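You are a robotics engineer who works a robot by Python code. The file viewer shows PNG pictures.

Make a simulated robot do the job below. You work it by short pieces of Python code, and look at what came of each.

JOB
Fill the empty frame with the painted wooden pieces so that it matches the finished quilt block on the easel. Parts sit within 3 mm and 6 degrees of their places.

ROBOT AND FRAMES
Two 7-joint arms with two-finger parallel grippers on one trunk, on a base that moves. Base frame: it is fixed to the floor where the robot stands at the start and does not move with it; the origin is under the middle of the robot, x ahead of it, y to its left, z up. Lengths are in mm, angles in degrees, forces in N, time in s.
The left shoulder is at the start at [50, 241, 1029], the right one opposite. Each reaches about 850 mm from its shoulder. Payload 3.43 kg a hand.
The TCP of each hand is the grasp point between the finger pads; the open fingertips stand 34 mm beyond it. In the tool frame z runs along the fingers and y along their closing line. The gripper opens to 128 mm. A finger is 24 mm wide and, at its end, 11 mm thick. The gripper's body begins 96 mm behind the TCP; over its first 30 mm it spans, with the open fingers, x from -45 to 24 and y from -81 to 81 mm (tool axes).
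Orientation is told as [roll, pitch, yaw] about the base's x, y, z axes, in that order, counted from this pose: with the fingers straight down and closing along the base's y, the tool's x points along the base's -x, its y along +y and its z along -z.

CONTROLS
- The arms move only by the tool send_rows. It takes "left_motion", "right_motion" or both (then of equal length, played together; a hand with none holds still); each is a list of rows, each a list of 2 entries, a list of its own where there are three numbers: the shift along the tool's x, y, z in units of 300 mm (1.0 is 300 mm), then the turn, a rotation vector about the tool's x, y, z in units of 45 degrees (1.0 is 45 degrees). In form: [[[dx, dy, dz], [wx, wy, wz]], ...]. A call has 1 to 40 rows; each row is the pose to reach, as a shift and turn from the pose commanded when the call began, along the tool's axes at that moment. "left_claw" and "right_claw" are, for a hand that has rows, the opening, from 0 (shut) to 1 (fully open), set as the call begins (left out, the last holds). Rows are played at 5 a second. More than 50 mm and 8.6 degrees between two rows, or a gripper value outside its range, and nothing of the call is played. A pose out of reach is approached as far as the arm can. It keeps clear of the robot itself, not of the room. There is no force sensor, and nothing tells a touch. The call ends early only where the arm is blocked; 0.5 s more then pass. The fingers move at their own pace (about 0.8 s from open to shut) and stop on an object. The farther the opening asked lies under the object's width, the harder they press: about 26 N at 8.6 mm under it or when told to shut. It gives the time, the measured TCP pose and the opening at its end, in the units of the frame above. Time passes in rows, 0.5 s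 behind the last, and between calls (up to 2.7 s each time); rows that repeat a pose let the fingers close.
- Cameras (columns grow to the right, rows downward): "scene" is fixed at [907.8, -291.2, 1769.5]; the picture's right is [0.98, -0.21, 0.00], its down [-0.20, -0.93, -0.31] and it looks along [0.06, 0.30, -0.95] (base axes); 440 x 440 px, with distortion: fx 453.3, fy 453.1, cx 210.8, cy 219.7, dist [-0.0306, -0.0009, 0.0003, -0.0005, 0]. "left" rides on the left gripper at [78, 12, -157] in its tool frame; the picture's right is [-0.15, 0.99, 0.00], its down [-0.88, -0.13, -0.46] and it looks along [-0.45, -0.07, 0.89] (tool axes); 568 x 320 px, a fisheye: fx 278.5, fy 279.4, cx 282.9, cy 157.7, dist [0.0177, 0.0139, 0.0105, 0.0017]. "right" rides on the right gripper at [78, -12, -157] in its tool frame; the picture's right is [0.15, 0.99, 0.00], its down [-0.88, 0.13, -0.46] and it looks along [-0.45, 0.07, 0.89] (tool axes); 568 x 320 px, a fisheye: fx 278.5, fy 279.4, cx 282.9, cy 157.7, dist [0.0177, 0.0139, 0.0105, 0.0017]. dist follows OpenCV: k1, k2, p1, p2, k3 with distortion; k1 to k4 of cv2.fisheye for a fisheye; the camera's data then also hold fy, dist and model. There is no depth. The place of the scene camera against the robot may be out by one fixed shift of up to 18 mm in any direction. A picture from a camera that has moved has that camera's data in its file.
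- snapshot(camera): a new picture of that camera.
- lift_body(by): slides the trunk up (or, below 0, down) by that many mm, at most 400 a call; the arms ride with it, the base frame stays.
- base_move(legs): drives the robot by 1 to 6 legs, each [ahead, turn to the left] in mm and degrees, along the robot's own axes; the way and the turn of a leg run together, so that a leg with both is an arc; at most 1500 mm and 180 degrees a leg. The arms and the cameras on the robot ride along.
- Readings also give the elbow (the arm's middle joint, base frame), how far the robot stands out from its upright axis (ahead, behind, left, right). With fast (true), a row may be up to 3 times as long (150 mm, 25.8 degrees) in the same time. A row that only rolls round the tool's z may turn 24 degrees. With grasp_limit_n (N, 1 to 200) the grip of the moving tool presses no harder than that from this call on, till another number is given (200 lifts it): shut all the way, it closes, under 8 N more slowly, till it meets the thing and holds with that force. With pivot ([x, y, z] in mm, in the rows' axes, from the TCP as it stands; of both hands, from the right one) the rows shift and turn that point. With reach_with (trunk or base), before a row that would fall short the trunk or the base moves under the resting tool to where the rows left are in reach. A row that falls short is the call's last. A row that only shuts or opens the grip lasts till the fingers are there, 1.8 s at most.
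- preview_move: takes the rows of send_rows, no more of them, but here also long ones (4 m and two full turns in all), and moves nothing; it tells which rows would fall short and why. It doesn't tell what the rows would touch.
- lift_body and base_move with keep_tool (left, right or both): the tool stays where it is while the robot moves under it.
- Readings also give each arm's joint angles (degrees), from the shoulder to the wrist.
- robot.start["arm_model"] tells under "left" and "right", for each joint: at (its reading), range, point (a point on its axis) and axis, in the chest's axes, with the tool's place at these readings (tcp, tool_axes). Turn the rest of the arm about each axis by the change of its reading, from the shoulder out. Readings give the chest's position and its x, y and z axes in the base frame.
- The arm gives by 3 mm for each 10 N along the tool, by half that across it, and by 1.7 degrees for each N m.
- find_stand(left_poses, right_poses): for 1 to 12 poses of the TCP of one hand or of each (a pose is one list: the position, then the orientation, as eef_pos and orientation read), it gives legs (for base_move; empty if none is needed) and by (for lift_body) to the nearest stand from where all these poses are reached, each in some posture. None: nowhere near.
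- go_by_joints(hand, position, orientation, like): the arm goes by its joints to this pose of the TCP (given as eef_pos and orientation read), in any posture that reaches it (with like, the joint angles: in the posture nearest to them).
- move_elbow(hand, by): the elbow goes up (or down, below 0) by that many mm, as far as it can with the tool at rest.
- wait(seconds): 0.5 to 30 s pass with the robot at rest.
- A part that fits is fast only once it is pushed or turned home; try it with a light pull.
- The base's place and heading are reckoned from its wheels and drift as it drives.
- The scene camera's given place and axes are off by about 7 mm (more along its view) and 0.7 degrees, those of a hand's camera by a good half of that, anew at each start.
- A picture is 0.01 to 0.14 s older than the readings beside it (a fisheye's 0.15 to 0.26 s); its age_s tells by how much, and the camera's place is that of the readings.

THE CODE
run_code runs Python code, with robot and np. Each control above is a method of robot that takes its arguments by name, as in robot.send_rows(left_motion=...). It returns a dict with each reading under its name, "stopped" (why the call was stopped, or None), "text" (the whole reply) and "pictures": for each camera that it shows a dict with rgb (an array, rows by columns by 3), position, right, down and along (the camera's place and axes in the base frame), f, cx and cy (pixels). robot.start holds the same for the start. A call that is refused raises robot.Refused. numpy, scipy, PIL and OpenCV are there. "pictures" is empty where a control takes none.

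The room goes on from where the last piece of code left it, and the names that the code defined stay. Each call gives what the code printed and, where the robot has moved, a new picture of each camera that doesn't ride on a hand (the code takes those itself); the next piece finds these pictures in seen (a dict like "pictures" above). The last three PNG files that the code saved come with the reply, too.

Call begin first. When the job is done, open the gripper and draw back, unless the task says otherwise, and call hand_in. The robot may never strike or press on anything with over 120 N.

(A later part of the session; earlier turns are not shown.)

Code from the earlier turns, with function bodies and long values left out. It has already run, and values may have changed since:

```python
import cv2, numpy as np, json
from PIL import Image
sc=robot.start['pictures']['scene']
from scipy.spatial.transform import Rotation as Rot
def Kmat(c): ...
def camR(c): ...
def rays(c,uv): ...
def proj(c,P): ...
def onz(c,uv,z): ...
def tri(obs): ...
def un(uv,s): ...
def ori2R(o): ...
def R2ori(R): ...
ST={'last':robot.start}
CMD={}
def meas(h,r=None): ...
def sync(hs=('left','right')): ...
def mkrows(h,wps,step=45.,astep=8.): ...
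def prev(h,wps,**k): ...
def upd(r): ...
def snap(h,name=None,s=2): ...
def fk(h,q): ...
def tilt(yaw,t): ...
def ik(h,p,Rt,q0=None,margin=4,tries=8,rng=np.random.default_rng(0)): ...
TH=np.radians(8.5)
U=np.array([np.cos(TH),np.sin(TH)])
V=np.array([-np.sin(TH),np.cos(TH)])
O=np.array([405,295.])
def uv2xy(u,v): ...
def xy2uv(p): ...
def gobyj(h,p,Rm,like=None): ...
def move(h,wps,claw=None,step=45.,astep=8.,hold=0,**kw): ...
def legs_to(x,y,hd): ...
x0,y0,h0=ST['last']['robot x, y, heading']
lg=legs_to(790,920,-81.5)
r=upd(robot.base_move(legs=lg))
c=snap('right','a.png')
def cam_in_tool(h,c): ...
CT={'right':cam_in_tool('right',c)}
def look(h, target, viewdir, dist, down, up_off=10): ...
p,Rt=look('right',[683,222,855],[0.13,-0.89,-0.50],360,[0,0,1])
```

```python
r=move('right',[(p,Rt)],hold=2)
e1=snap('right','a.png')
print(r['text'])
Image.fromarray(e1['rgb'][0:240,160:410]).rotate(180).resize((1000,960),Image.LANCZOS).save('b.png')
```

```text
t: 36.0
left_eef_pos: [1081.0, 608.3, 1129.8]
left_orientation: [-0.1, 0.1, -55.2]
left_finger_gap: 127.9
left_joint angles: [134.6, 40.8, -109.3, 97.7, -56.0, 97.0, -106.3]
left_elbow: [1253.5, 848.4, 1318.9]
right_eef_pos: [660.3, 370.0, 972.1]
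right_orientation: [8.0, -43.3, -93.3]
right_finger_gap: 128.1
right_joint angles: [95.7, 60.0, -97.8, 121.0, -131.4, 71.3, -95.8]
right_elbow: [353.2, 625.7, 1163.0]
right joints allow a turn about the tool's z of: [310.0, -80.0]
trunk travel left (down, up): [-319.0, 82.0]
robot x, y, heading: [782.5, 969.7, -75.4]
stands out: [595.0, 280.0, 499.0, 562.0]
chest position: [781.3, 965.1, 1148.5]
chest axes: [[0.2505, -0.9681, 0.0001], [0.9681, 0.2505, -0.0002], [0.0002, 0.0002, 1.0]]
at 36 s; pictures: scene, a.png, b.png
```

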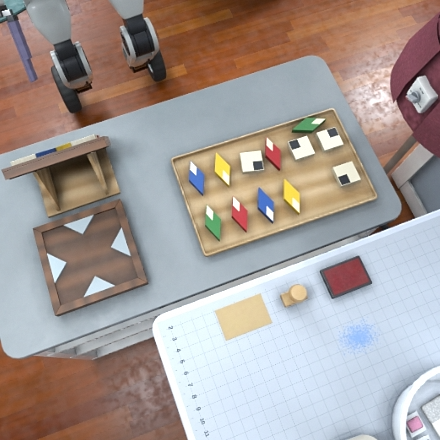

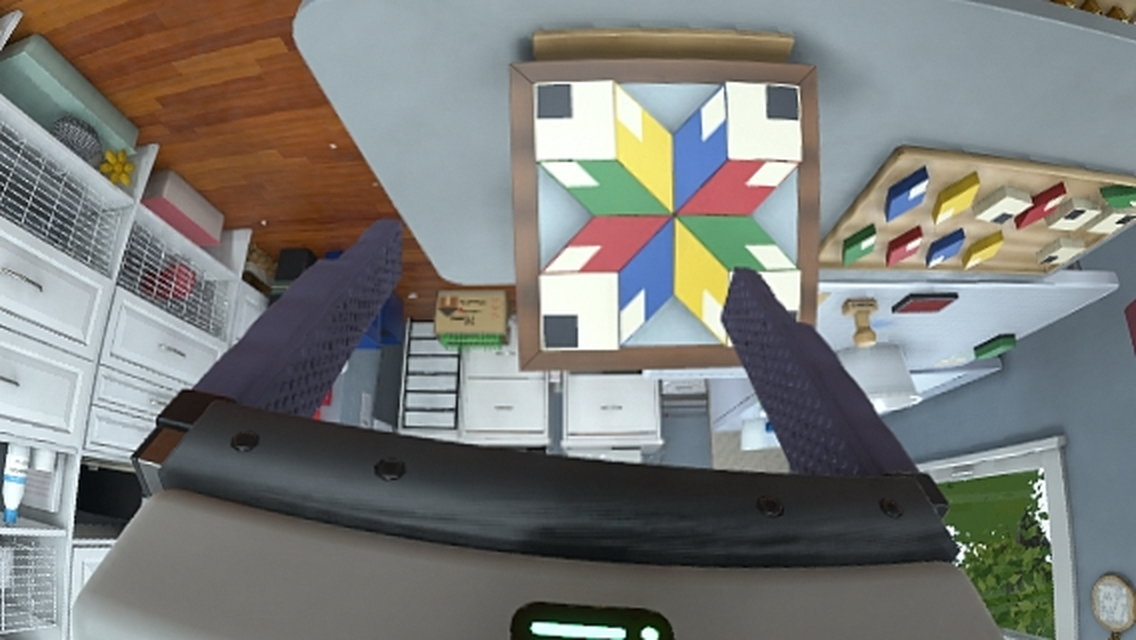

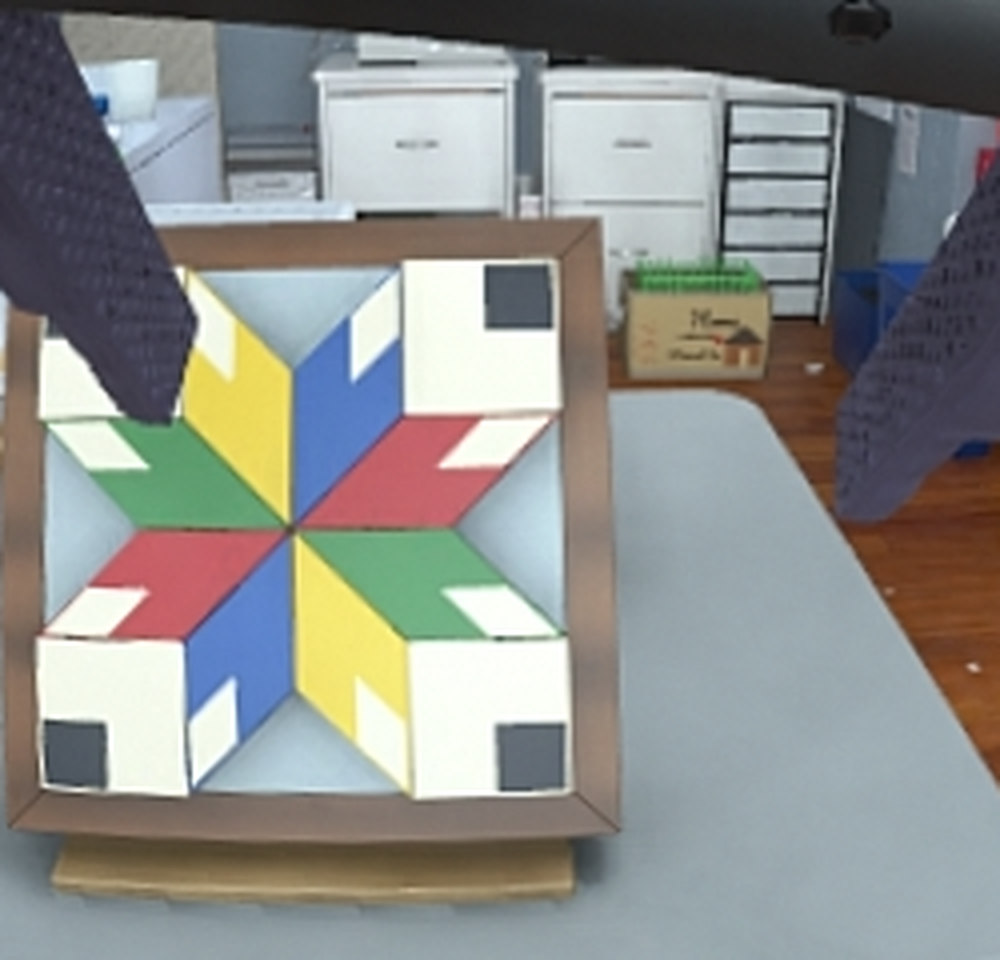

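```python
r=move('right',[(p+np.array([70,10,0]),Rt)],hold=2)
e2=snap('right','a.png')
Image.fromarray(e2['rgb'][0:240,160:410]).rotate(180).resize((1000,960),Image.LANCZOS).save('b.png')
```

```text
at 37 s; pictures: scene, a.png, b.png
```

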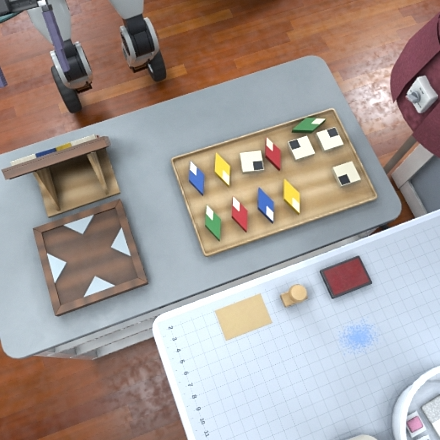

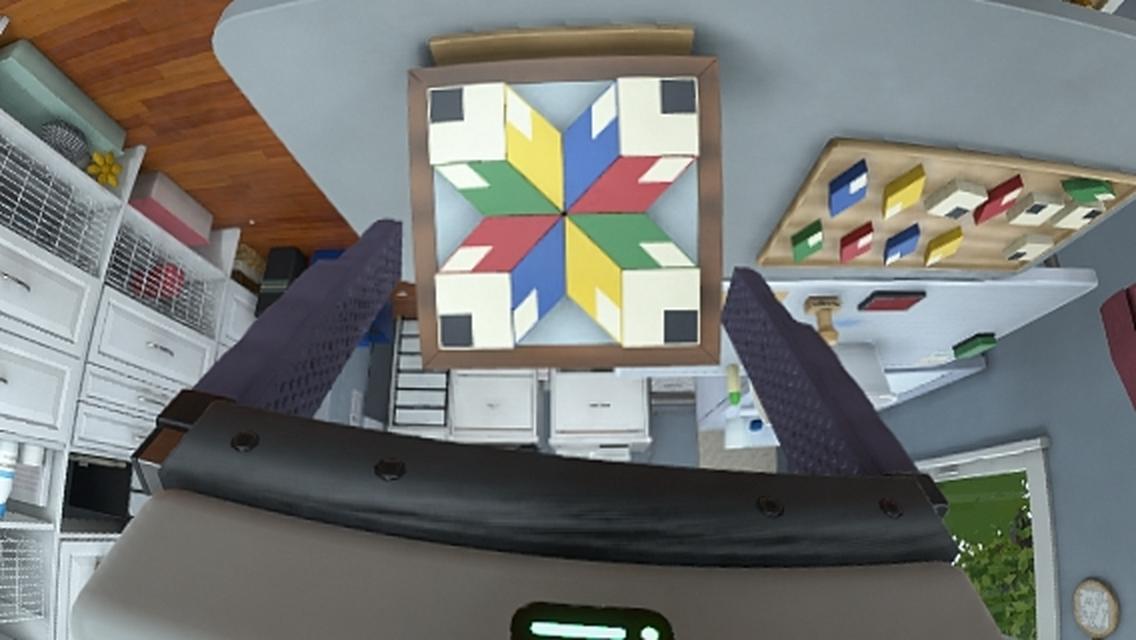

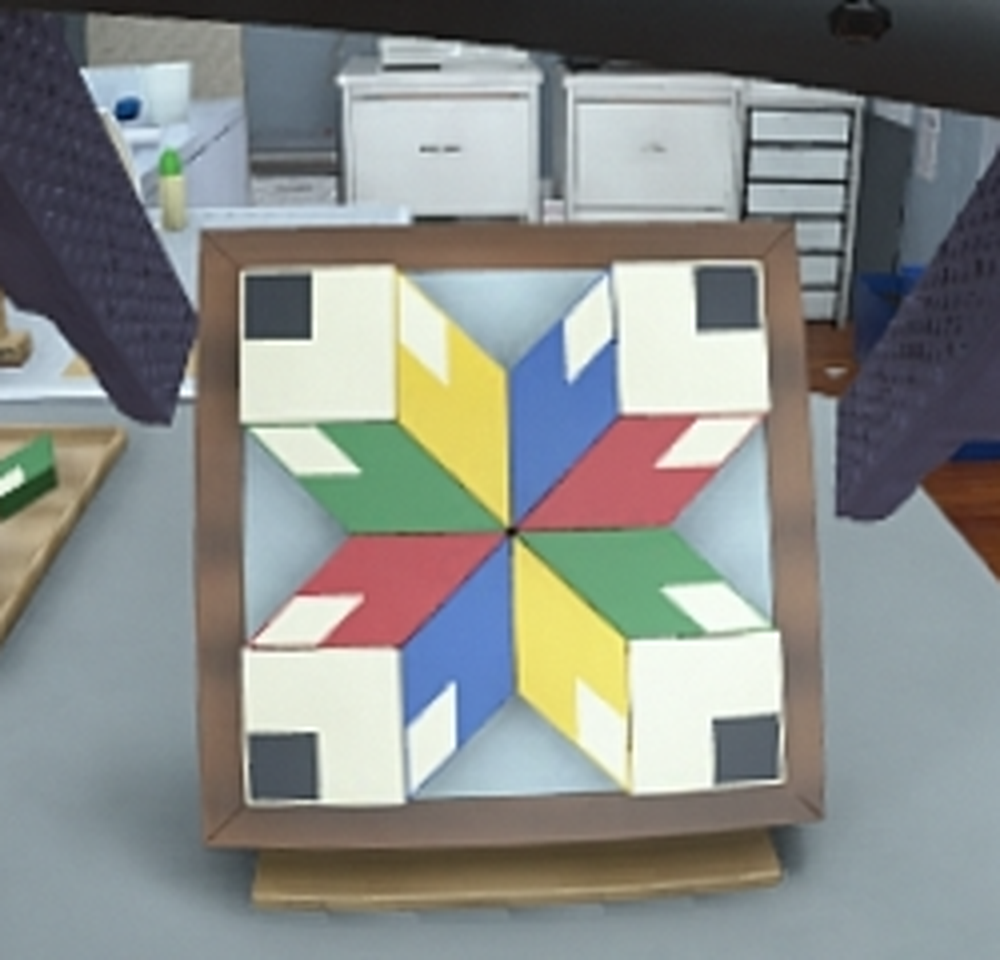

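```python
for a,b in [((511,63),(407,70)),((817,65),(720,56)),((520,370),(423,368)),((675,214),(564,214)),((535,83),(428,88)),((800,84),(697,77)),((542,350),(440,348)),((900,147),(834,139)),((821,268),(758,264)),((533,33),(430,39))]:
    print(tri([(e1,un(a,2)),(e2,un(b,2))]))
print('table edge',onz(e2,un([(980,0),(1136,36),(232,3),(214,40),(225,85),(350,232),(700,282),(760,278)],2),750))
print('tray',onz(e2,un([(834,139),(758,264),(1020,270)],2),765))
print('tray true',onz(sc,un([(515,478),(617,768),(1132,595)],3),765))
```

```text
(array([640.1, 271.5, 771.7]), [0.2486744153427228, 0.2361662229966766])
(array([841. , 306.5, 765.4]), [0.1972225084538784, 0.1954940757708858])
(array([659.3, 163.1, 942. ]), [0.09701242170280663, 0.0974468418226307])
(array([747. , 248.3, 861.7]), [0.3617066143868018, 0.35652579531991735])
(array([656. , 270.3, 786.3]), [0.1070649078900956, 0.0984438430432168])
(array([822.2, 305.5, 787.3]), [0.42010760501778516, 0.4251119471976387])
(array([672.3, 183.1, 932.5]), [0.22504627945113237, 0.22454819794102315])
(array([983.2, 226.4, 749.8]), [0.09082691331423386, 0.10524281397083199])
(array([956.3, 103.5, 816.9]), [0.5364516892640159, 0.5641194947351232])
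(array([652.7, 278.8, 749.1]), [0.1663082615689189, 0.15676760035026338])
table edge [[1000.1  400.4  750. ]
 [1154.1  432.8  750. ]
 [ 522.1  314.9  750. ]
 [ 496.3  282.7  750. ]
 [ 486.9  234.6  750. ]
 [ 540.4  -12.2  750. ]
 [ 979.6 -100.6  750. ]
 [1056.9  -73.1  750. ]]
tray [[ 968.1  243.9  765. ]
 [1015.5   -0.4  765. ]
 [1428.6   69.   765. ]]
tray true [[ 912.6  198.4  765. ]
 [ 944.8  -55.   765. ]
 [1372.4   -1.8  765. ]]
at 37 s; pictures: none, as the robot has not moved
```

```python
def settable(o,th):
    global TH,U,V,O
    TH=np.radians(th); U=np.array([np.cos(TH),np.sin(TH)]);V=np.array([-np.sin(TH),np.cos(TH)]);O=np.array(o,float)
settable([460,310],10.7)
wp=[([700,560,1130],ori2R([0,0,-80]))]
print(prev('right',wp)); move('right',wp)
x,y=uv2xy(500,400)
lg=legs_to(x,y,-40+10.7); print(lg)
r=upd(robot.base_move(legs=lg)); sync(); print(r['text'])
c=snap('right','a.png'); cl=snap('left','b.png')
```

```text
every row is in reach
[[0, 13.955152397265294], [197.7800543424474, 0], [0, 32.14484760273473]]
t: 43.0
left_eef_pos: [1339.4, 745.7, 1129.5]
left_orientation: [-0.1, 0.0, -10.3]
left_finger_gap: 127.9
left_joint angles: [134.5, 40.8, -109.1, 97.6, -56.0, 97.2, -106.3]
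left_elbow: [1294.7, 1040.1, 1315.6]
right_eef_pos: [1102.9, 442.9, 1131.9]
right_orientation: [0.0, 0.1, -35.1]
right_finger_gap: 128.1
right_joint angles: [121.5, 43.3, -86.3, 106.9, -59.6, 106.5, -106.8]
right_elbow: [870.4, 280.5, 1275.0]
trunk travel left (down, up): [-319.0, 82.0]
robot x, y, heading: [877.9, 786.7, -30.9]
stands out: [469.0, 280.0, 499.0, 500.0]
chest position: [875.4, 787.3, 1147.0]
chest axes: [[0.8602, -0.5099, 0.0], [0.5099, 0.8602, -0.0001], [0.0, 0.0001, 1.0]]
at 43 s; pictures: scene, a.png, b.png
```

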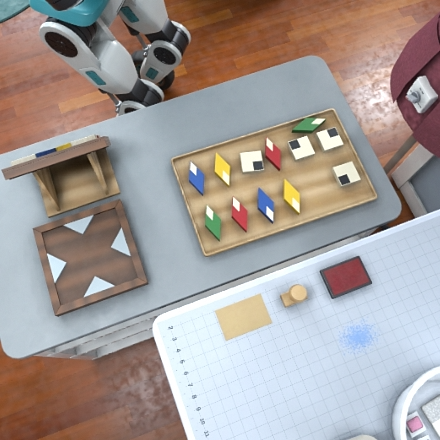

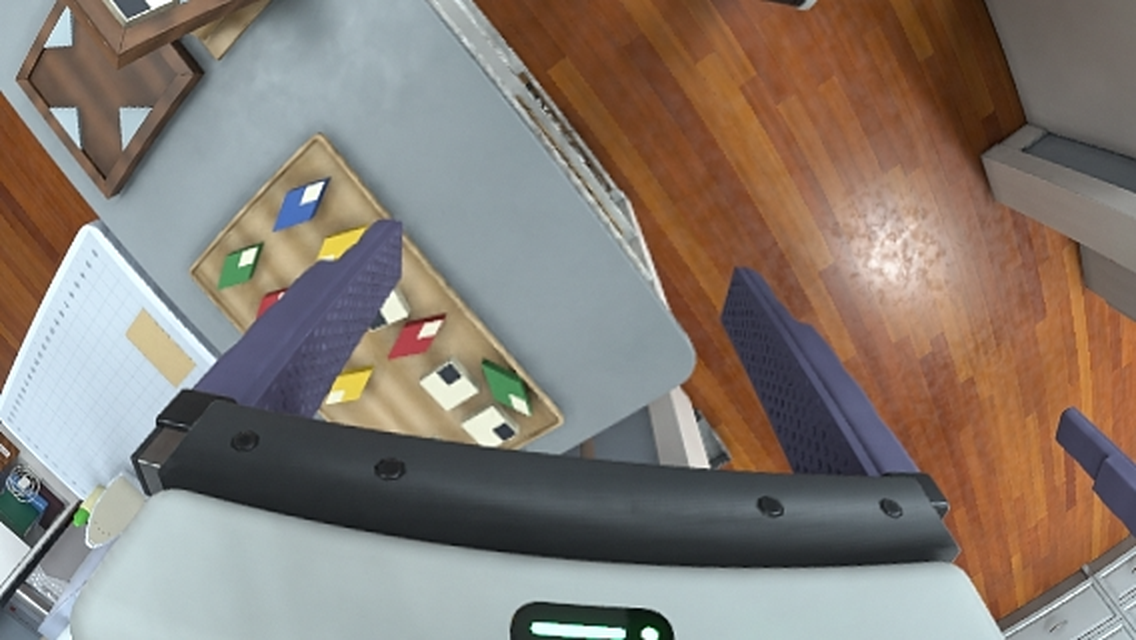

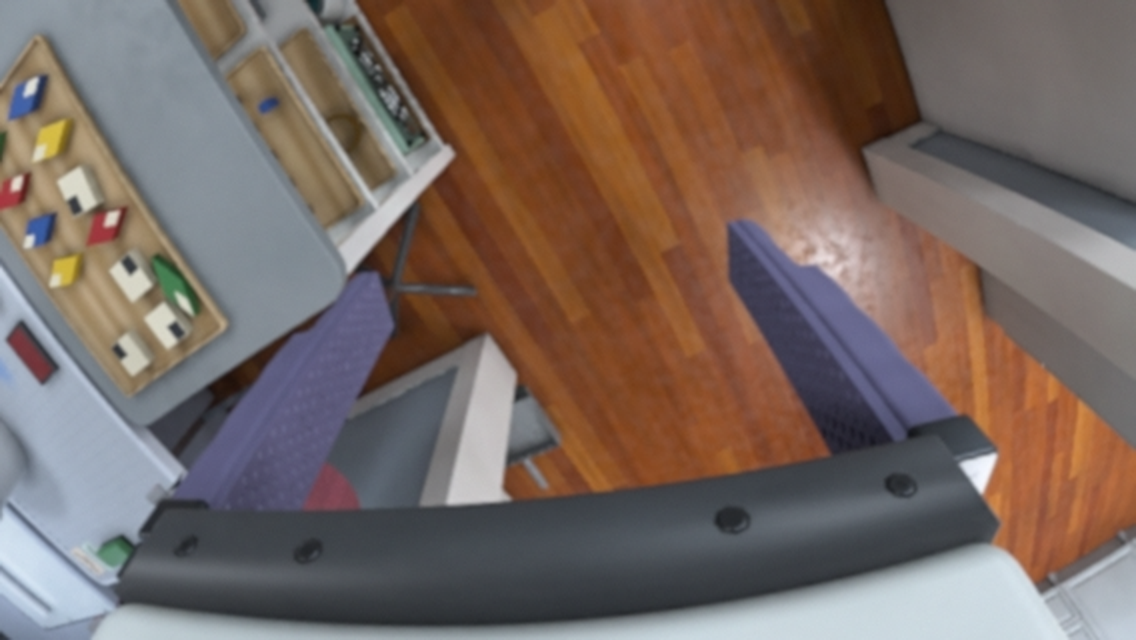

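```python
print(tri([(c,un((318,133),2)),(cl,un((38,35),2))]))
print(tri([(c,un((565,420),2)),(cl,un((228,324),2))]))
E=onz(c,un([(424,0),(500,92),(600,217),(690,340)],2),745); print(E, xy2uv(E))
E=onz(c,un([(203,72),(108,195),(16,76)],2),762); print(E, xy2uv(E))
wp=[([1100,470,1130],ori2R([0,0,-200]))]
wp=[([1100,470,1130],ori2R([0,0,-120])),([1100,470,1130],ori2R([0,0,-205]))]
print(prev('right',wp)); move('right',wp)
c5=snap('right','a.png'); print(ST['last']['text'])
```

```text
(array([982.9, 237.6, 781.2]), [0.5641394014567247, 0.4710643621086653])
(array([1394.4,  296.1,  765. ]), [0.783607021738505, 0.7425006432667655])
[[ 922.7  383.7  745. ]
 [1037.4  405.3  745. ]
 [1194.1  436.1  745. ]
 [1369.7  467.9  745. ]] [[468.4 -13.5]
 [585.  -13.6]
 [744.8 -12.4]
 [923.2 -13.8]]
[[853.  149.4 762. ]
 [881.6 -60.2 762. ]
 [678.9 -96.1 762. ]] [[ 356.4 -230.8]
 [ 345.5 -442.1]
 [ 139.7 -439.7]]
every row is in reach
t: 47.9
left_eef_pos: [1339.4, 745.9, 1129.6]
left_orientation: [-0.2, 0.0, -10.3]
left_finger_gap: 127.9
left_joint angles: [134.5, 40.8, -109.1, 97.5, -56.0, 97.2, -106.3]
left_elbow: [1292.9, 1040.6, 1316.4]
right_eef_pos: [1099.4, 467.8, 1130.8]
right_orientation: [0.3, -0.1, 155.0]
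right_finger_gap: 128.1
right_joint angles: [146.5, 37.2, -115.4, 109.3, -45.8, 89.5, 55.9]
right_elbow: [837.0, 329.4, 1355.1]
right joints allow a turn about the tool's z of: [140.0, -240.0]
trunk travel left (down, up): [-319.0, 82.0]
robot x, y, heading: [877.9, 786.6, -30.8]
stands out: [469.0, 280.0, 499.0, 482.0]
chest position: [875.4, 787.3, 1146.6]
chest axes: [[0.8604, -0.5096, 0.0], [0.5096, 0.8604, -0.0001], [0.0001, 0.0001, 1.0]]
at 48 s; pictures: scene, a.png
```

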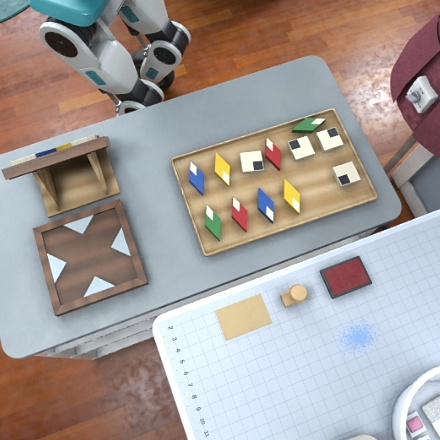

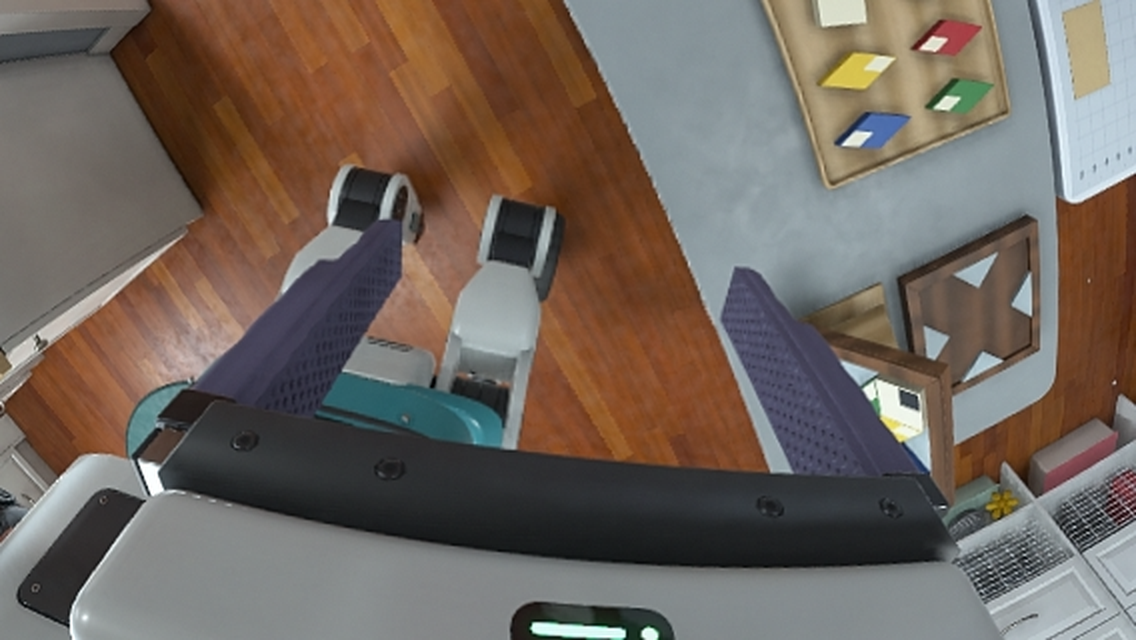

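```python
settable(uv2xy(10,-13),10.7)
for z in (380,450,520): print(z,xy2uv(onz(c5,un([(555,208),(495,197)],2),z)))
print('wheel',xy2uv(onz(c5,un([(565,220),(547,300)],2),100)))
for z in (650,750): print('hip',z,xy2uv(onz(c5,un([(530,400),(518,448)],2),z)))
print('edge',xy2uv(onz(c5,un([(566,0),(650,170),(712,320),(770,470)],2),745)))
x,y,hd=ST['last']['robot x, y, heading']; print(xy2uv([x,y]),hd-10.7)
ch=np.array(ST['last']['chest position']);CA=np.array(ST['last']['chest axes']).T
print('shoulder',xy2uv(ch+CA@np.array([50,-241,0])))
print('frame',xy2uv(onz(c5,un([(898,280),(1030,215)],2),762)))
```

```text
380 [[492.  148.9]
 [556.2 229.2]]
450 [[509.5 138.7]
 [568.8 212.8]]
520 [[527.  128.5]
 [581.3 196.5]]
wheel [[387.1 182.8]
 [231.7 310.7]]
hip 650 [[331.2 269.2]
 [261.6 328.9]]
hip 750 [[391.9 229.7]
 [333.2 280. ]]
edge [[760.1  -7.7]
 [575.7  -6.8]
 [389.3  -2.3]
 [126.   -0.5]]
[489.1 403.7] -41.5
shoulder [365.2 190.9]
frame [[ 341.9 -225.8]
 [ 338.5 -434.2]]
at 48 s; pictures: none, as the robot has not moved
```

```python
r=upd(robot.base_move(legs=[[160,0]])); sync(); print(r['text'])
c5=snap('right','a.png')
x,y,hd=ST['last']['robot x, y, heading']; print(xy2uv([x,y]),hd-10.7)
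ch=np.array(ST['last']['chest position']);CA=np.array(ST['last']['chest axes']).T
print('shoulder',xy2uv(ch+CA@np.array([50,-241,0])))
```

```text
t: 49.6
left_eef_pos: [1474.8, 665.7, 1128.1]
left_orientation: [-0.1, 0.0, -10.3]
left_finger_gap: 127.9
left_joint angles: [134.5, 40.8, -109.1, 97.6, -56.0, 97.2, -106.3]
left_elbow: [1426.7, 956.3, 1316.3]
right_eef_pos: [1234.5, 388.8, 1130.4]
right_orientation: [0.1, -0.1, 155.2]
right_finger_gap: 128.1
right_joint angles: [146.4, 37.4, -115.3, 109.4, -45.8, 89.4, 55.7]
right_elbow: [969.3, 243.7, 1354.5]
trunk travel left (down, up): [-318.0, 83.0]
robot x, y, heading: [1007.9, 711.4, -30.4]
stands out: [469.0, 280.0, 499.0, 484.0]
chest position: [1010.3, 707.2, 1148.0]
chest axes: [[0.8604, -0.5096, -0.0006], [0.5096, 0.8604, 0.0], [0.0005, -0.0003, 1.0]]
[602.9 305.7] -41.099999999999994
shoulder [482.8  87.1]
at 50 s; pictures: scene, a.png
```

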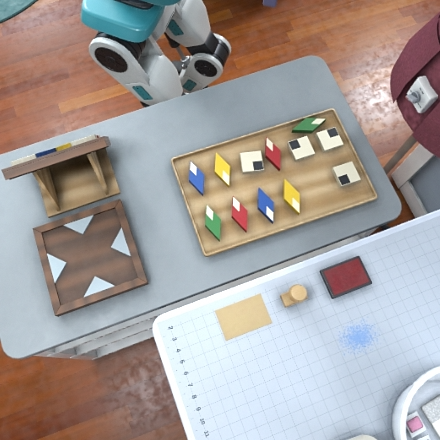

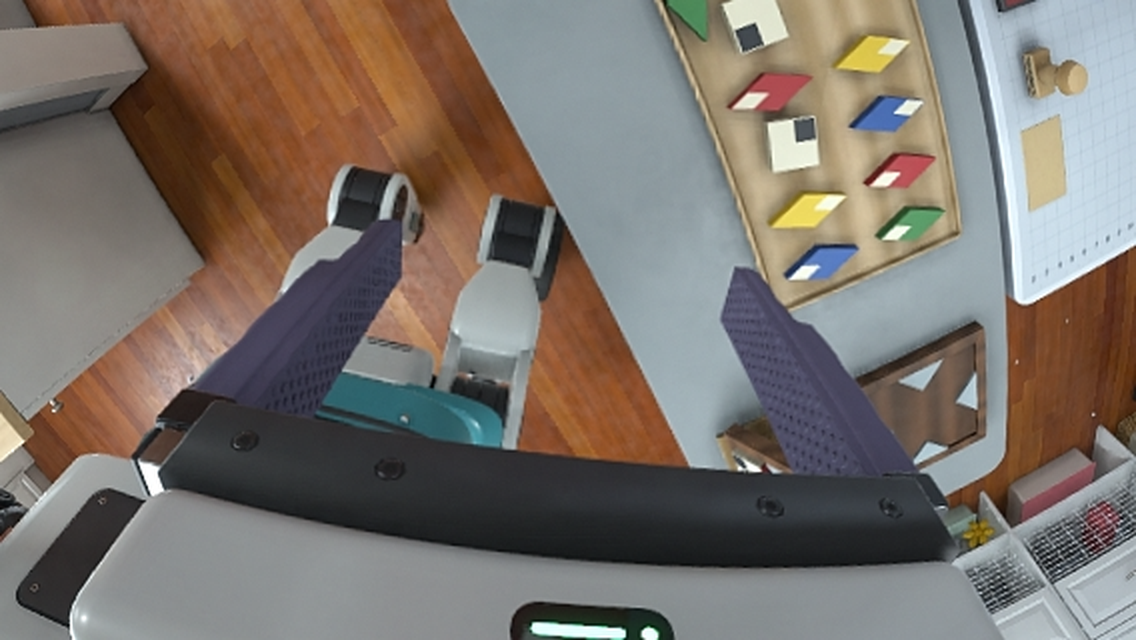

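```python
def Rphi(phi): return ori2R([0,0,phi+180+np.degrees(TH)])
def TP(u,v,z,phi): return (np.r_[uv2xy(u,v),z],Rphi(phi))
def prevlong(h,wps):
    rows=mkrows(h,wps,step=200,astep=60)
    return robot.preview_move(**{h+'_motion':rows})['text']
for phi in (-90,0,90):
    print('frame',phi,prevlong('right',[TP(450,-300,1000,-30),TP(174,-393,950,phi),TP(174,-393,800,phi)]))
    print('tray',phi,prevlong('right',[TP(700,-300,1000,-30),TP(870,-355,950,phi),TP(870,-355,800,phi)]))
for (u,v) in [(174,-393),(234,-333),(294,-273),(870,-355),(525,-240)]:
  for phi in (-90,0,90,180):
    p,Rm=TP(u,v,800,phi); e,q=ik('right',CA.T@(p-ch),CA.T@Rm,q0=ST['last']['right_joint angles'],tries=4)
    print(u,v,phi,round(e,1),q, xy2uv(CA@fk('right',q)[2][3]+ch),(CA@fk('right',q)[2][3]+ch)[2].round())
```

```text
frame -90 every row is in reach
tray -90 every row is in reach
frame 0 every row is in reach
tray 0 every row is in reach
frame 90 right hand would fall short: row 5, 6 (row 5: joint 7 at its end (1 is at the shoulder); short by 24.0 mm and 9.0 degrees; another posture of the arm reaches the last pose; with reach_with the robot looks for a place from which the rows are in reach)
tray 90 every row is in reach
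174 -393 -90 0.0 [  65.8   97.9 -108.5   43.4  -54.2   65.   -14.7] [ 259.7 -129.2] 1152.0
174 -393 0 0.0 [  68.5   98.1 -110.1   43.4  -55.4   65.4 -104.4] [ 258.8 -128.3] 1151.0
174 -393 90 39.7 [  94.5  108.9 -115.4   64.4  -90.    67.  -168. ] [223.2 -83. ] 1133.0
174 -393 180 0.0 [ -57.6  107.5  -48.5   43.4 -159.6  -58.  -130.4] [ 340.  -187.1] 1179.0
234 -333 -90 0.0 [  89.6  115.3 -111.1   77.5  -84.9   69.     9.9] [205.5 -52.9] 1142.0
234 -333 0 0.2 [  82.7  114.3 -108.8   77.6  -81.    65.9  -80.5] [208.2 -58.1] 1156.0
234 -333 90 3.9 [  96.   116.7 -112.9   78.8  -90.    72.1 -168. ] [203.1 -46.7] 1127.0
234 -333 180 0.0 [  82.5  114.2 -108.7   77.5  -80.8   65.8   99.4] [208.4 -58.4] 1156.0
294 -273 -90 0.0 [ 39.5 118.6 -89.5 100.3 -69.2  43.4  21.4] [234.3 -69.5] 1249.0
294 -273 0 0.0 [  80.9  121.8 -107.4  100.3  -89.6   64.4  -63.7] [192.2 -21.5] 1166.0
294 -273 90 0.0 [ 105.3  127.3 -114.7  100.3 -101.4   79.6 -155.3] [188.7   2.7] 1094.0
294 -273 180 0.0 [  99.6  125.8 -113.4  100.3  -98.5   75.8  115.4] [187.4  -2.4] 1112.0
870 -355 -90 0.0 [  86.    21.2 -116.6   31.3  -67.4   72.6   56.1] [ 640.5 -179. ] 1118.0
870 -355 0 0.0 [  91.4   17.  -142.6   31.3  -41.7   67.   -38.1] [ 656.1 -170.6] 1139.0
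870 -355 90 0.0 [  87.4   20.5 -122.5   31.4  -61.8   71.2 -124.5] [ 643.4 -177.8] 1124.0
870 -355 180 0.0 [  83.2   22.2 -105.1   31.4  -78.    75.4  147.1] [ 635.9 -180.2] 1108.0
525 -240 -90 0.0 [ 106.8   98.1 -127.4  118.1 -102.3   72.9   71.2] [ 260.9 -129.5] 1128.0
525 -240 0 0.0 [ 112.6   98.8 -132.4  118.1 -102.8   74.   -19.1] [ 259.8 -127.8] 1123.0
525 -240 90 0.6 [ 100.1   97.4 -121.5  117.9 -101.5   71.8 -108.7] [ 262.6 -131.6] 1134.0
525 -240 180 1.0 [ 100.    97.8 -121.5  118.2 -101.9   71.5  161.4] [ 261.2 -130.2] 1133.0
at 50 s; pictures: scene
```

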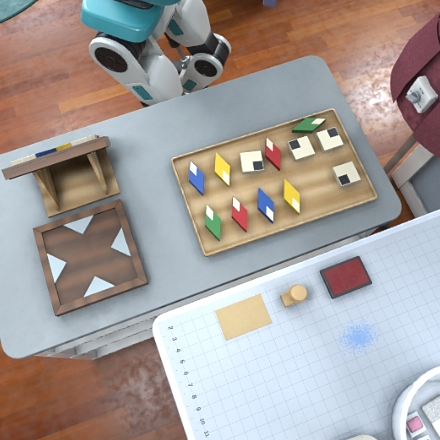

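```python
def segdist(a0,a1,b0,b1):
    t=np.linspace(0,1,25)[:,None]; A=a0+(a1-a0)*t;B=b0+(b1-b0)*t
    return np.linalg.norm(A[:,None]-B[None],axis=2).min()
def armclear():
    r=ST['last'];ch=np.array(r['chest position']);CA=np.array(r['chest axes']).T
    pts=fk('right',r['right_joint angles'])[2]@CA.T+ch
    e0=np.r_[uv2xy(130,-170),965];e1_=np.r_[uv2xy(370,-170),965]
    return [round(segdist(pts[i],pts[j],e0,e1_)) for i,j in ((1,3),(3,5))]
def stat():
    r=ST['last'];p,Rm=meas('right')
    print('uvz',xy2uv(p),p[2],'ori',r['right_orientation'],'err',p-CMD['right'][0],'gap',r['right_finger_gap'],'q',r['right_joint angles'],'elbow z',r['right_elbow'][2],'clear',armclear(),'chest',r['chest position'],r['robot x, y, heading'])
r=move('right',[TP(520,-280,1050,-60)]); stat()
r=move('right',[TP(330,-345,1000,-90)]); stat()
r=move('right',[TP(234,-345,900,-90)],hold=2); stat()
f1=snap('right','a.png')
```

```text
MOVE ERR 33.39637994024362 2.5040832966530684 t: 51.9
left_eef_pos: [1474.9, 665.7, 1128.4]
left_orientation: [-0.1, 0.0, -10.3]
left_finger_gap: 127.9
left_joint angles: [134.6, 40.7, -109.1, 97.4, -55.9, 97.3, -106.4]
left_elbow: [1426.8, 957.4, 1317.3]
right_eef_pos: [1053.2, 147.6, 1057.5]
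right_orientation: [-0.1, 0.1, 133.2]
right_finger_gap: 128.1
right_joint angles: [148.3, 89.1, -120.0, 110.8, -78.5, 115.8, 40.2]
right_elbow: [790.0, 199.2, 1159.8]
right hand out of reach, approached as far as the arm can: row 8 (row 8: joint 1, 6 at its end (1 is at the shoulder); short by 35.0 mm and 2.0 degrees)
right joints allow a turn about the tool's z of: [130.0, -210.0]
trunk travel left (down, up): [-318.0, 83.0]
robot x, y, heading: [1008.4, 711.1, -30.4]
stands out: [469.0, 280.0, 499.0, 608.0]
chest position: [1009.1, 706.7, 1146.0]
chest axes: [[0.8604, -0.5096, 0.0], [0.5096, 0.8604, 0.0], [0.0, 0.0, 1.0]]
Traceback (most recent call last):
  File "code23", line 13, in <module>
    r=move('right',[TP(520,-280,1050,-60)]); stat()
  File "code11", line 12, in move
    print('MOVE ERR',e,ea,r['text']); sync([h]); raise RuntimeError('move failed')
                                                 ^^^^^^^^^^^^^^^^^^^^^^^^^^^^^^^^^
RuntimeError: move failed
at 52 s; pictures: scene
```

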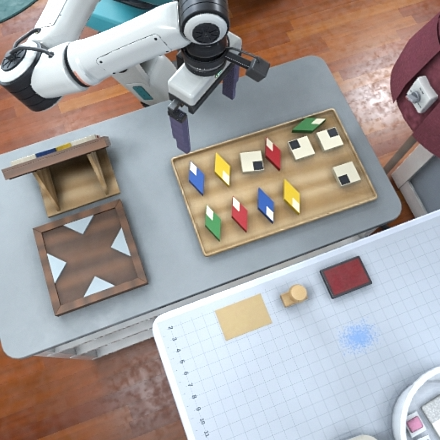

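```python
wp=[TP(560,-330,910,-70)]
print(prev('right',wp)); r=move('right',wp); stat()
wp=[TP(400,-360,910,-90)]
print(prev('right',wp)); r=move('right',wp); stat()
print(prev('right',[TP(234,-350,900,-90)]))
```

```text
every row is in reach
uvz [ 560.  -330.9] 908.9 ori [0.1, 0.1, 120.9] err [ 0.1 -0.9 -1.1] gap 128.1 q [127.7, 86.0, -130.0, 99.7, -88.2, 87.2, 41.2] elbow z 1158.4 clear [193, 193] chest [1009.1, 706.8, 1146.1] [1008.4, 711.1, -30.4]
every row is in reach
uvz [ 403.1 -359.9] 909.4 ori [0.0, 0.2, 100.9] err [ 3.   0.7 -0.6] gap 128.1 q [123.1, 105.7, -113.9, 91.8, -98.4, 98.2, 35.7] elbow z 1102.5 clear [153, 148] chest [1009.6, 706.7, 1147.8] [1008.4, 711.1, -30.4]
every row is in reach
at 55 s; pictures: scene
```

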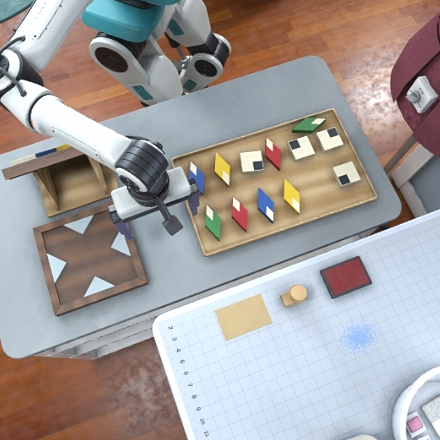

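```python
r=upd(robot.move_elbow(hand='right',by=80)); stat()
r=move('right',[TP(320,-355,905,-90)]); stat()
assert min(armclear())>130
r=move('right',[TP(234,-350,900,-90)],hold=3); stat()
f1=snap('right','a.png')
```

```text
uvz [ 403.3 -360.5] 909.7 ori [0.0, 0.2, 101.0] err [ 3.4  0.1 -0.3] gap 128.1 q [64.0, 104.8, -71.5, 91.8, -83.8, 82.9, 36.0] elbow z 1181.4 clear [224, 205] chest [1011.1, 706.1, 1148.1] [1008.4, 711.1, -30.4]
uvz [ 322.9 -353.3] 904.7 ori [-0.1, 0.2, 101.0] err [ 2.5  2.2 -0.3] gap 128.1 q [63.2, 112.8, -77.0, 87.7, -79.1, 78.3, 23.3] elbow z 1195.4 clear [252, 210] chest [1011.2, 706.0, 1148.1] [1008.4, 711.1, -30.4]
uvz [ 236.3 -353.6] 901.7 ori [0.0, 0.2, 101.0] err [ 2.9 -3.1  1.7] gap 128.1 q [65.4, 116.3, -83.5, 76.9, -75.6, 77.1, 8.0] elbow z 1197.8 clear [260, 207] chest [1011.0, 706.1, 1147.9] [1008.4, 711.1, -30.4]
at 59 s; pictures: scene, a.png
```

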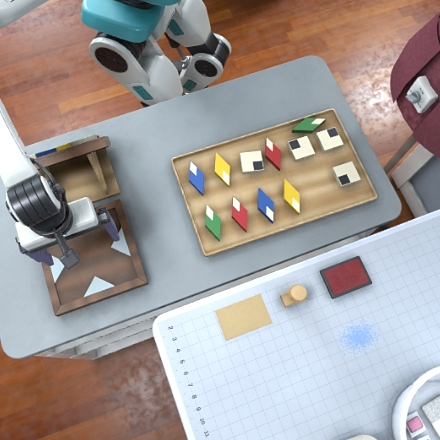

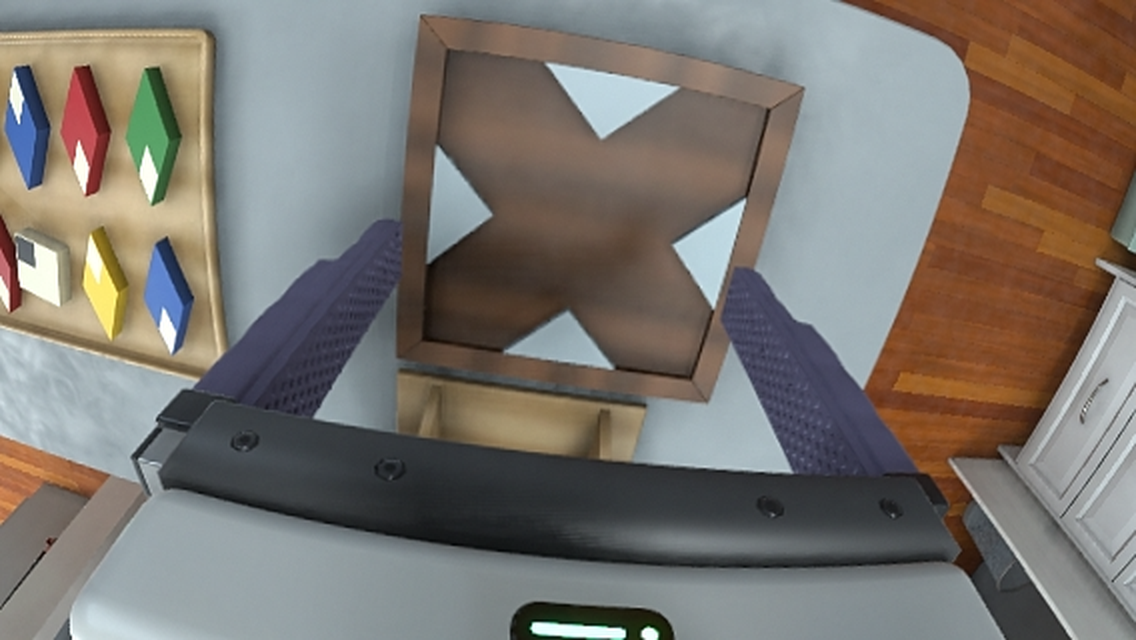

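```python
import pickle
def shot(name=None):
    r=robot.snapshot(camera='right'); c=r['pictures']['right']
    if 'right_eef_pos' in r: ST['last']=r
    c['tcp'],c['Rt']=meas('right'); c['gap']=ST['last']['right_finger_gap']
    if name: Image.fromarray(c['rgb']).resize((1136,640),Image.LANCZOS).save(name)
    return c
print(robot.snapshot(camera='right').keys())
FV=[shot()]
def dirv(phi): return np.array([np.cos(np.radians(phi)),np.sin(np.radians(phi))])
for phi,z,off in [(-135,900,15),(-180,900,15),(-90,870,0),(-45,900,15),(0,900,15),(40,905,10)]:
    u,v=np.array([234,-333])+off*dirv(phi)
    move('right',[TP(u,v,z,phi)],hold=3); stat()
    FV.append(shot())
    print(cam_in_tool('right',FV[-1])[0])
def montage(cs,name,cols=2,s=1):
    ims=[cv2.resize(c if isinstance(c,np.ndarray) else c['rgb'],None,fx=s,fy=s,interpolation=cv2.INTER_CUBIC) for c in cs]
    while len(ims)%cols: ims.append(np.zeros_like(ims[0]))
    Image.fromarray(np.vstack([np.hstack(ims[i:i+cols]) for i in range(0,len(ims),cols)])).save(name)
montage(FV[1:],'a.png')
```

```text
dict_keys(['stopped', 'text', 'taken', 'pictures'])
uvz [ 223.5 -344.6] 902.6 ori [-0.1, 0.2, 55.7] err [ 0.3 -0.9  2.6] gap 128.1 q [60.5, 118.1, -82.7, 76.9, -72.0, 74.7, 50.9] elbow z 1208.9 clear [272, 210] chest [1009.3, 706.7, 1144.5] [1008.4, 711.1, -30.4]
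[  76.6  -10.4 -155.9]
uvz [ 221.1 -334.5] 900.7 ori [-0.3, 0.0, 10.9] err [ 2.3 -1.1  0.7] gap 128.1 q [56.4, 120.3, -82.9, 79.4, -69.0, 71.5, 95.4] elbow z 1224.5 clear [287, 213] chest [1009.4, 707.2, 1145.6] [1008.4, 711.1, -30.4]
[  78.   -10.  -156.7]
uvz [ 233.8 -335.5] 870.3 ori [0.1, 0.0, 100.9] err [ 0.3 -2.5  0.3] gap 128.1 q [67.4, 117.7, -90.4, 80.7, -75.9, 71.7, 9.2] elbow z 1195.8 clear [260, 185] chest [1010.1, 706.0, 1147.7] [1008.4, 711.1, -30.4]
[  75.3  -12.5 -157.3]
uvz [ 243.6 -344.3] 900.4 ori [0.3, 0.1, 145.9] err [-0.9 -0.9  0.4] gap 128.1 q [67.5, 117.5, -83.7, 80.6, -77.5, 78.0, -34.0] elbow z 1194.8 clear [259, 203] chest [1009.7, 706.5, 1145.2] [1008.4, 711.1, -30.4]
[  77.6  -13.5 -157. ]
uvz [ 250.7 -333.6] 900.7 ori [0.4, 0.1, -169.2] err [ 1.8 -0.3  0.7] gap 128.1 q [69.5, 119.4, -84.5, 84.3, -78.7, 78.3, -77.2] elbow z 1191.1 clear [261, 199] chest [1010.4, 706.5, 1142.8] [1008.4, 711.1, -30.4]
[  76.7  -12.  -157.2]
uvz [ 244. -327.] 906.8 ori [0.2, -0.2, -129.2] err [2.4 0.  1.8] gap 128.1 q [72.7, 120.6, -85.7, 84.7, -80.3, 80.0, -117.8] elbow z 1190.5 clear [264, 200] chest [1009.5, 706.7, 1146.8] [1008.4, 711.1, -30.4]
[  76.   -13.  -156.3]
at 71 s; pictures: scene, a.png
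```

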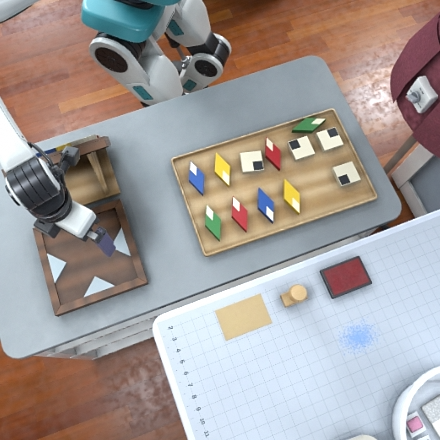

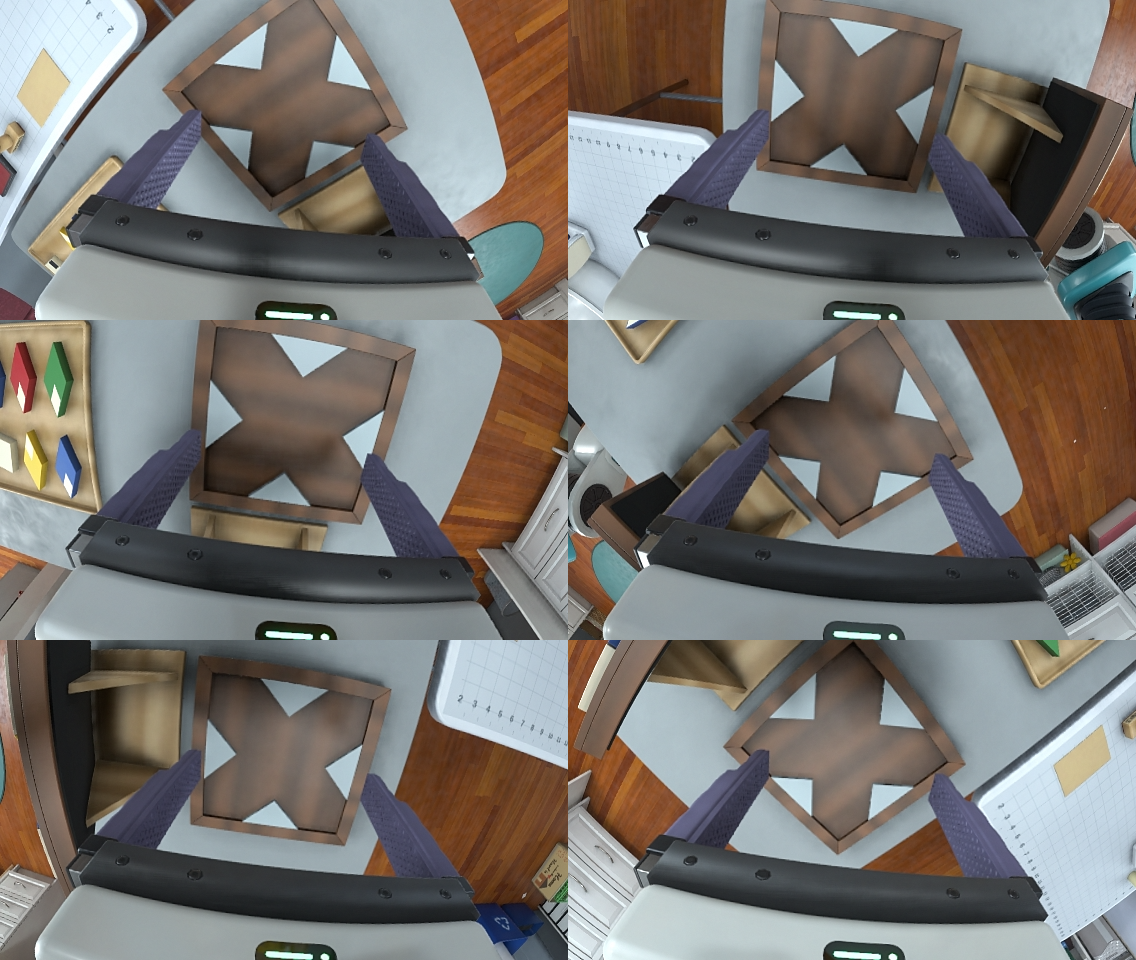

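```python
def crop(c,x0,y0,x1,y1,s,name,gain=1):
    im=np.clip(c['rgb'][y0:y1,x0:x1].astype(float)*gain,0,255).astype(np.uint8)
    Image.fromarray(im).resize(((x1-x0)*s,(y1-y0)*s),Image.BICUBIC).save(name)
crop(FV[3],180,0,430,215,5,'a.png',1.2)
```

```text
at 71 s; pictures: a.png
```

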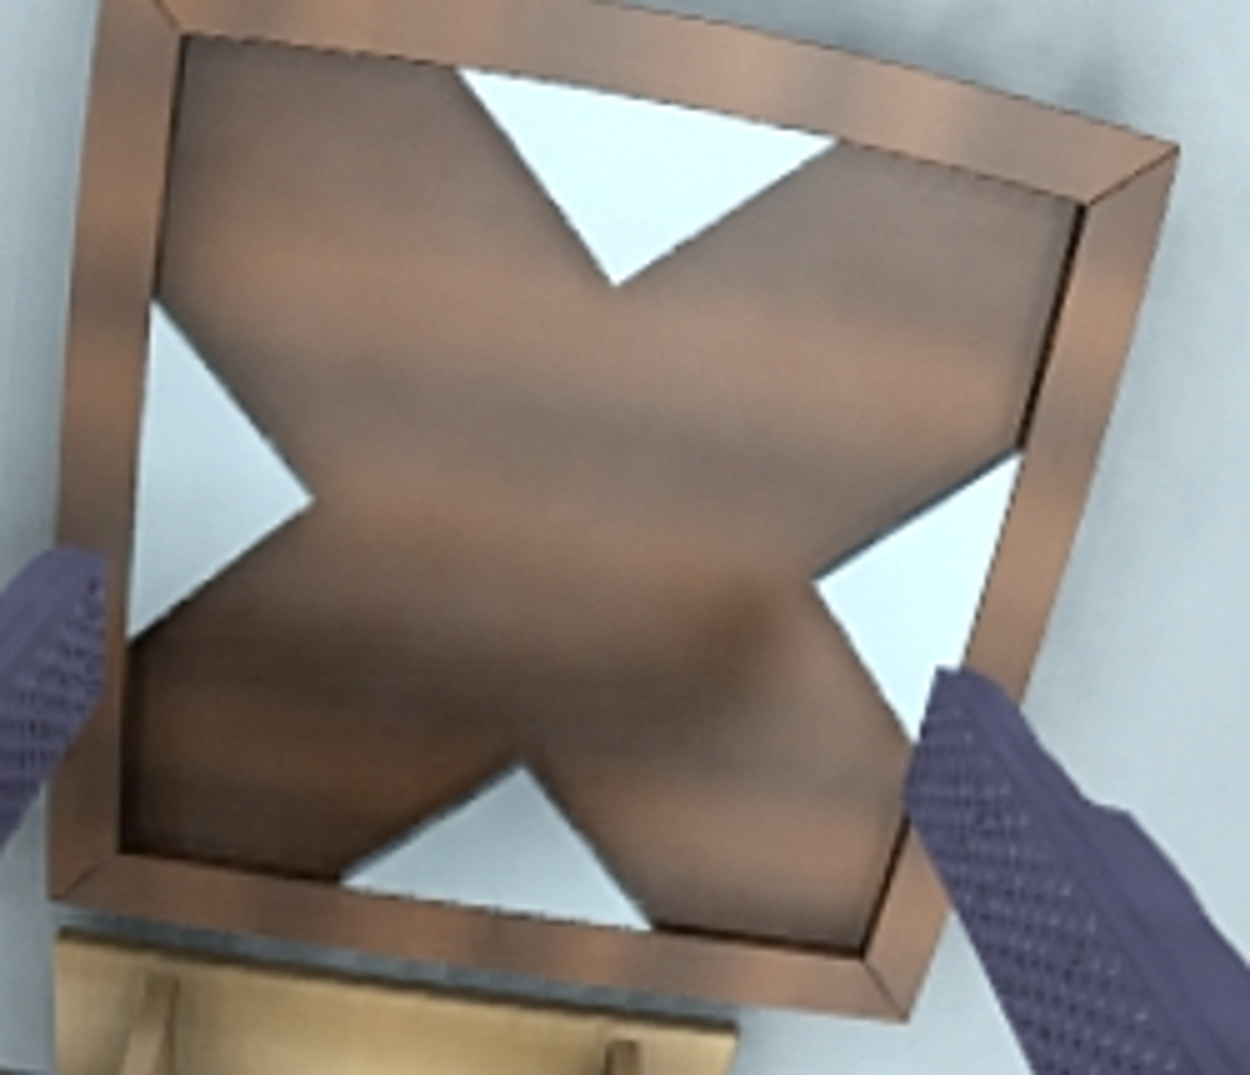

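```python
def shot(name=None):
    r=robot.snapshot(camera='right'); c=r['pictures']['right']
    c['tcp'],c['Rt']=meas('right'); c['gap']=ST['last']['right_finger_gap']; c['cmd']=(CMD['right'][0].copy(),CMD['right'][1].copy())
    if name: Image.fromarray(c['rgb']).resize((1136,640),Image.LANCZOS).save(name)
    return c
move('right',[TP(234,-340,900,-90)],hold=1)
for (u,v,z) in [(234,-345,960),(330,-350,900),(150,-345,900),(234,-390,880),(234,-340,840),(290,-360,840),(190,-360,840),(234,-345,900)]:
    move('right',[TP(u,v,z,-90)],hold=3); stat(); FV.append(shot())
np.set_printoptions(precision=2,suppress=True,linewidth=160)
for c in FV:
    t=c['Rt'].T@(c['position']-c['tcp']); Rr=c['Rt'].T@camR(c)
    print(t,np.degrees(Rot.from_matrix(CT['right'][1].T@Rr).as_rotvec()))
montage(FV[7:],'a.png')
```

```text
uvz [ 233.9 -346.3] 962.8 ori [-0.2, 0.2, 100.8] err [ 0.2 -1.3  2.8] gap 128.1 q [64.0, 118.8, -73.5, 77.2, -76.5, 86.3, 8.2] elbow z 1209.6 clear [275, 240] chest [1009.9, 707.0, 1147.5] [1008.4, 711.1, -30.4]
uvz [ 332.8 -353.4] 903.3 ori [-0.2, 0.2, 100.8] err [ 3.4 -2.8  3.3] gap 128.1 q [61.1, 112.2, -76.1, 88.7, -78.9, 77.2, 25.1] elbow z 1200.9 clear [252, 209] chest [1009.9, 707.0, 1147.5] [1008.4, 711.1, -30.4]
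uvz [ 151.6 -346.4] 900.3 ori [-0.3, 0.2, 100.8] err [ 1.8 -1.   0.3] gap 128.1 q [66.3, 116.1, -88.8, 61.3, -70.7, 77.6, -8.5] elbow z 1196.2 clear [256, 202] chest [1009.1, 707.8, 1146.3] [1008.4, 711.1, -30.4]
uvz [ 236.3 -392. ] 881.0 ori [-0.2, 0.2, 100.8] err [ 2.6 -1.5  1. ] gap 128.1 q [64.9, 107.2, -84.3, 63.9, -75.0, 76.8, 3.8] elbow z 1182.6 clear [227, 194] chest [1009.2, 707.8, 1146.8] [1008.4, 711.1, -30.4]
uvz [ 236.8 -342.1] 840.8 ori [-0.2, 0.2, 100.8] err [ 3.1 -1.5  0.8] gap 128.1 q [64.1, 114.6, -94.0, 78.3, -72.6, 65.5, 8.0] elbow z 1193.0 clear [253, 169] chest [1009.2, 707.8, 1146.8] [1008.4, 711.1, -30.4]
uvz [ 291.7 -363.5] 842.4 ori [-0.2, 0.2, 100.8] err [ 2.4 -3.1  2.4] gap 128.1 q [63.5, 109.3, -88.6, 80.0, -76.6, 68.3, 16.7] elbow z 1183.5 clear [234, 174] chest [1009.2, 707.8, 1146.1] [1008.4, 711.1, -30.4]
uvz [ 190.5 -361.7] 840.2 ori [-0.3, 0.2, 100.8] err [ 0.8 -1.6  0.2] gap 128.1 q [64.7, 110.6, -96.2, 63.8, -67.3, 67.7, -3.5] elbow z 1185.3 clear [235, 172] chest [1009.2, 707.7, 1146.1] [1008.4, 711.1, -30.4]
uvz [ 233.9 -345.2] 901.5 ori [-0.2, 0.2, 100.8] err [-0.  -0.2  1.5] gap 128.1 q [60.9, 117.8, -82.2, 78.1, -72.8, 75.2, 7.4] elbow z 1208.6 clear [270, 210] chest [1009.7, 706.7, 1144.4] [1008.4, 711.1, -30.4]
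[  74.83   -9.5  -157.54] [ 0.01 -0.22  0.07]
[  76.57  -10.37 -155.92] [-0.02 -0.09 -0.01]
[  77.95  -10.05 -156.75] [ 0.07 -0.07  0.28]
[  75.28  -12.52 -157.32] [ 0.03 -0.08  0.1 ]
[  77.55  -13.46 -157.04] [-0.07 -0.27  0.14]
[  76.69  -12.02 -157.15] [-0.01 -0.08  0.07]
[  76.03  -13.   -156.31] [ 0.02 -0.1   0.14]
[  76.4   -11.83 -155.89] [-0.2   0.11 -0.  ]
[  76.14  -10.96 -155.6 ] [-0.18  0.15  0.03]
[  76.75  -11.74 -157.67] [-0.19  0.1   0.06]
[  75.77  -10.63 -156.5 ] [-0.01 -0.04  0.02]
[  75.78  -11.24 -156.3 ] [-0.17  0.04  0.01]
[  76.25  -12.07 -157.29] [-0.14  0.03 -0.07]
[  77.07  -10.77 -158.58] [-0.21  0.03 -0.02]
[  77.48  -10.51 -158.09] [-0.11  0.18  0.11]
at 85 s; pictures: scene, a.png
```

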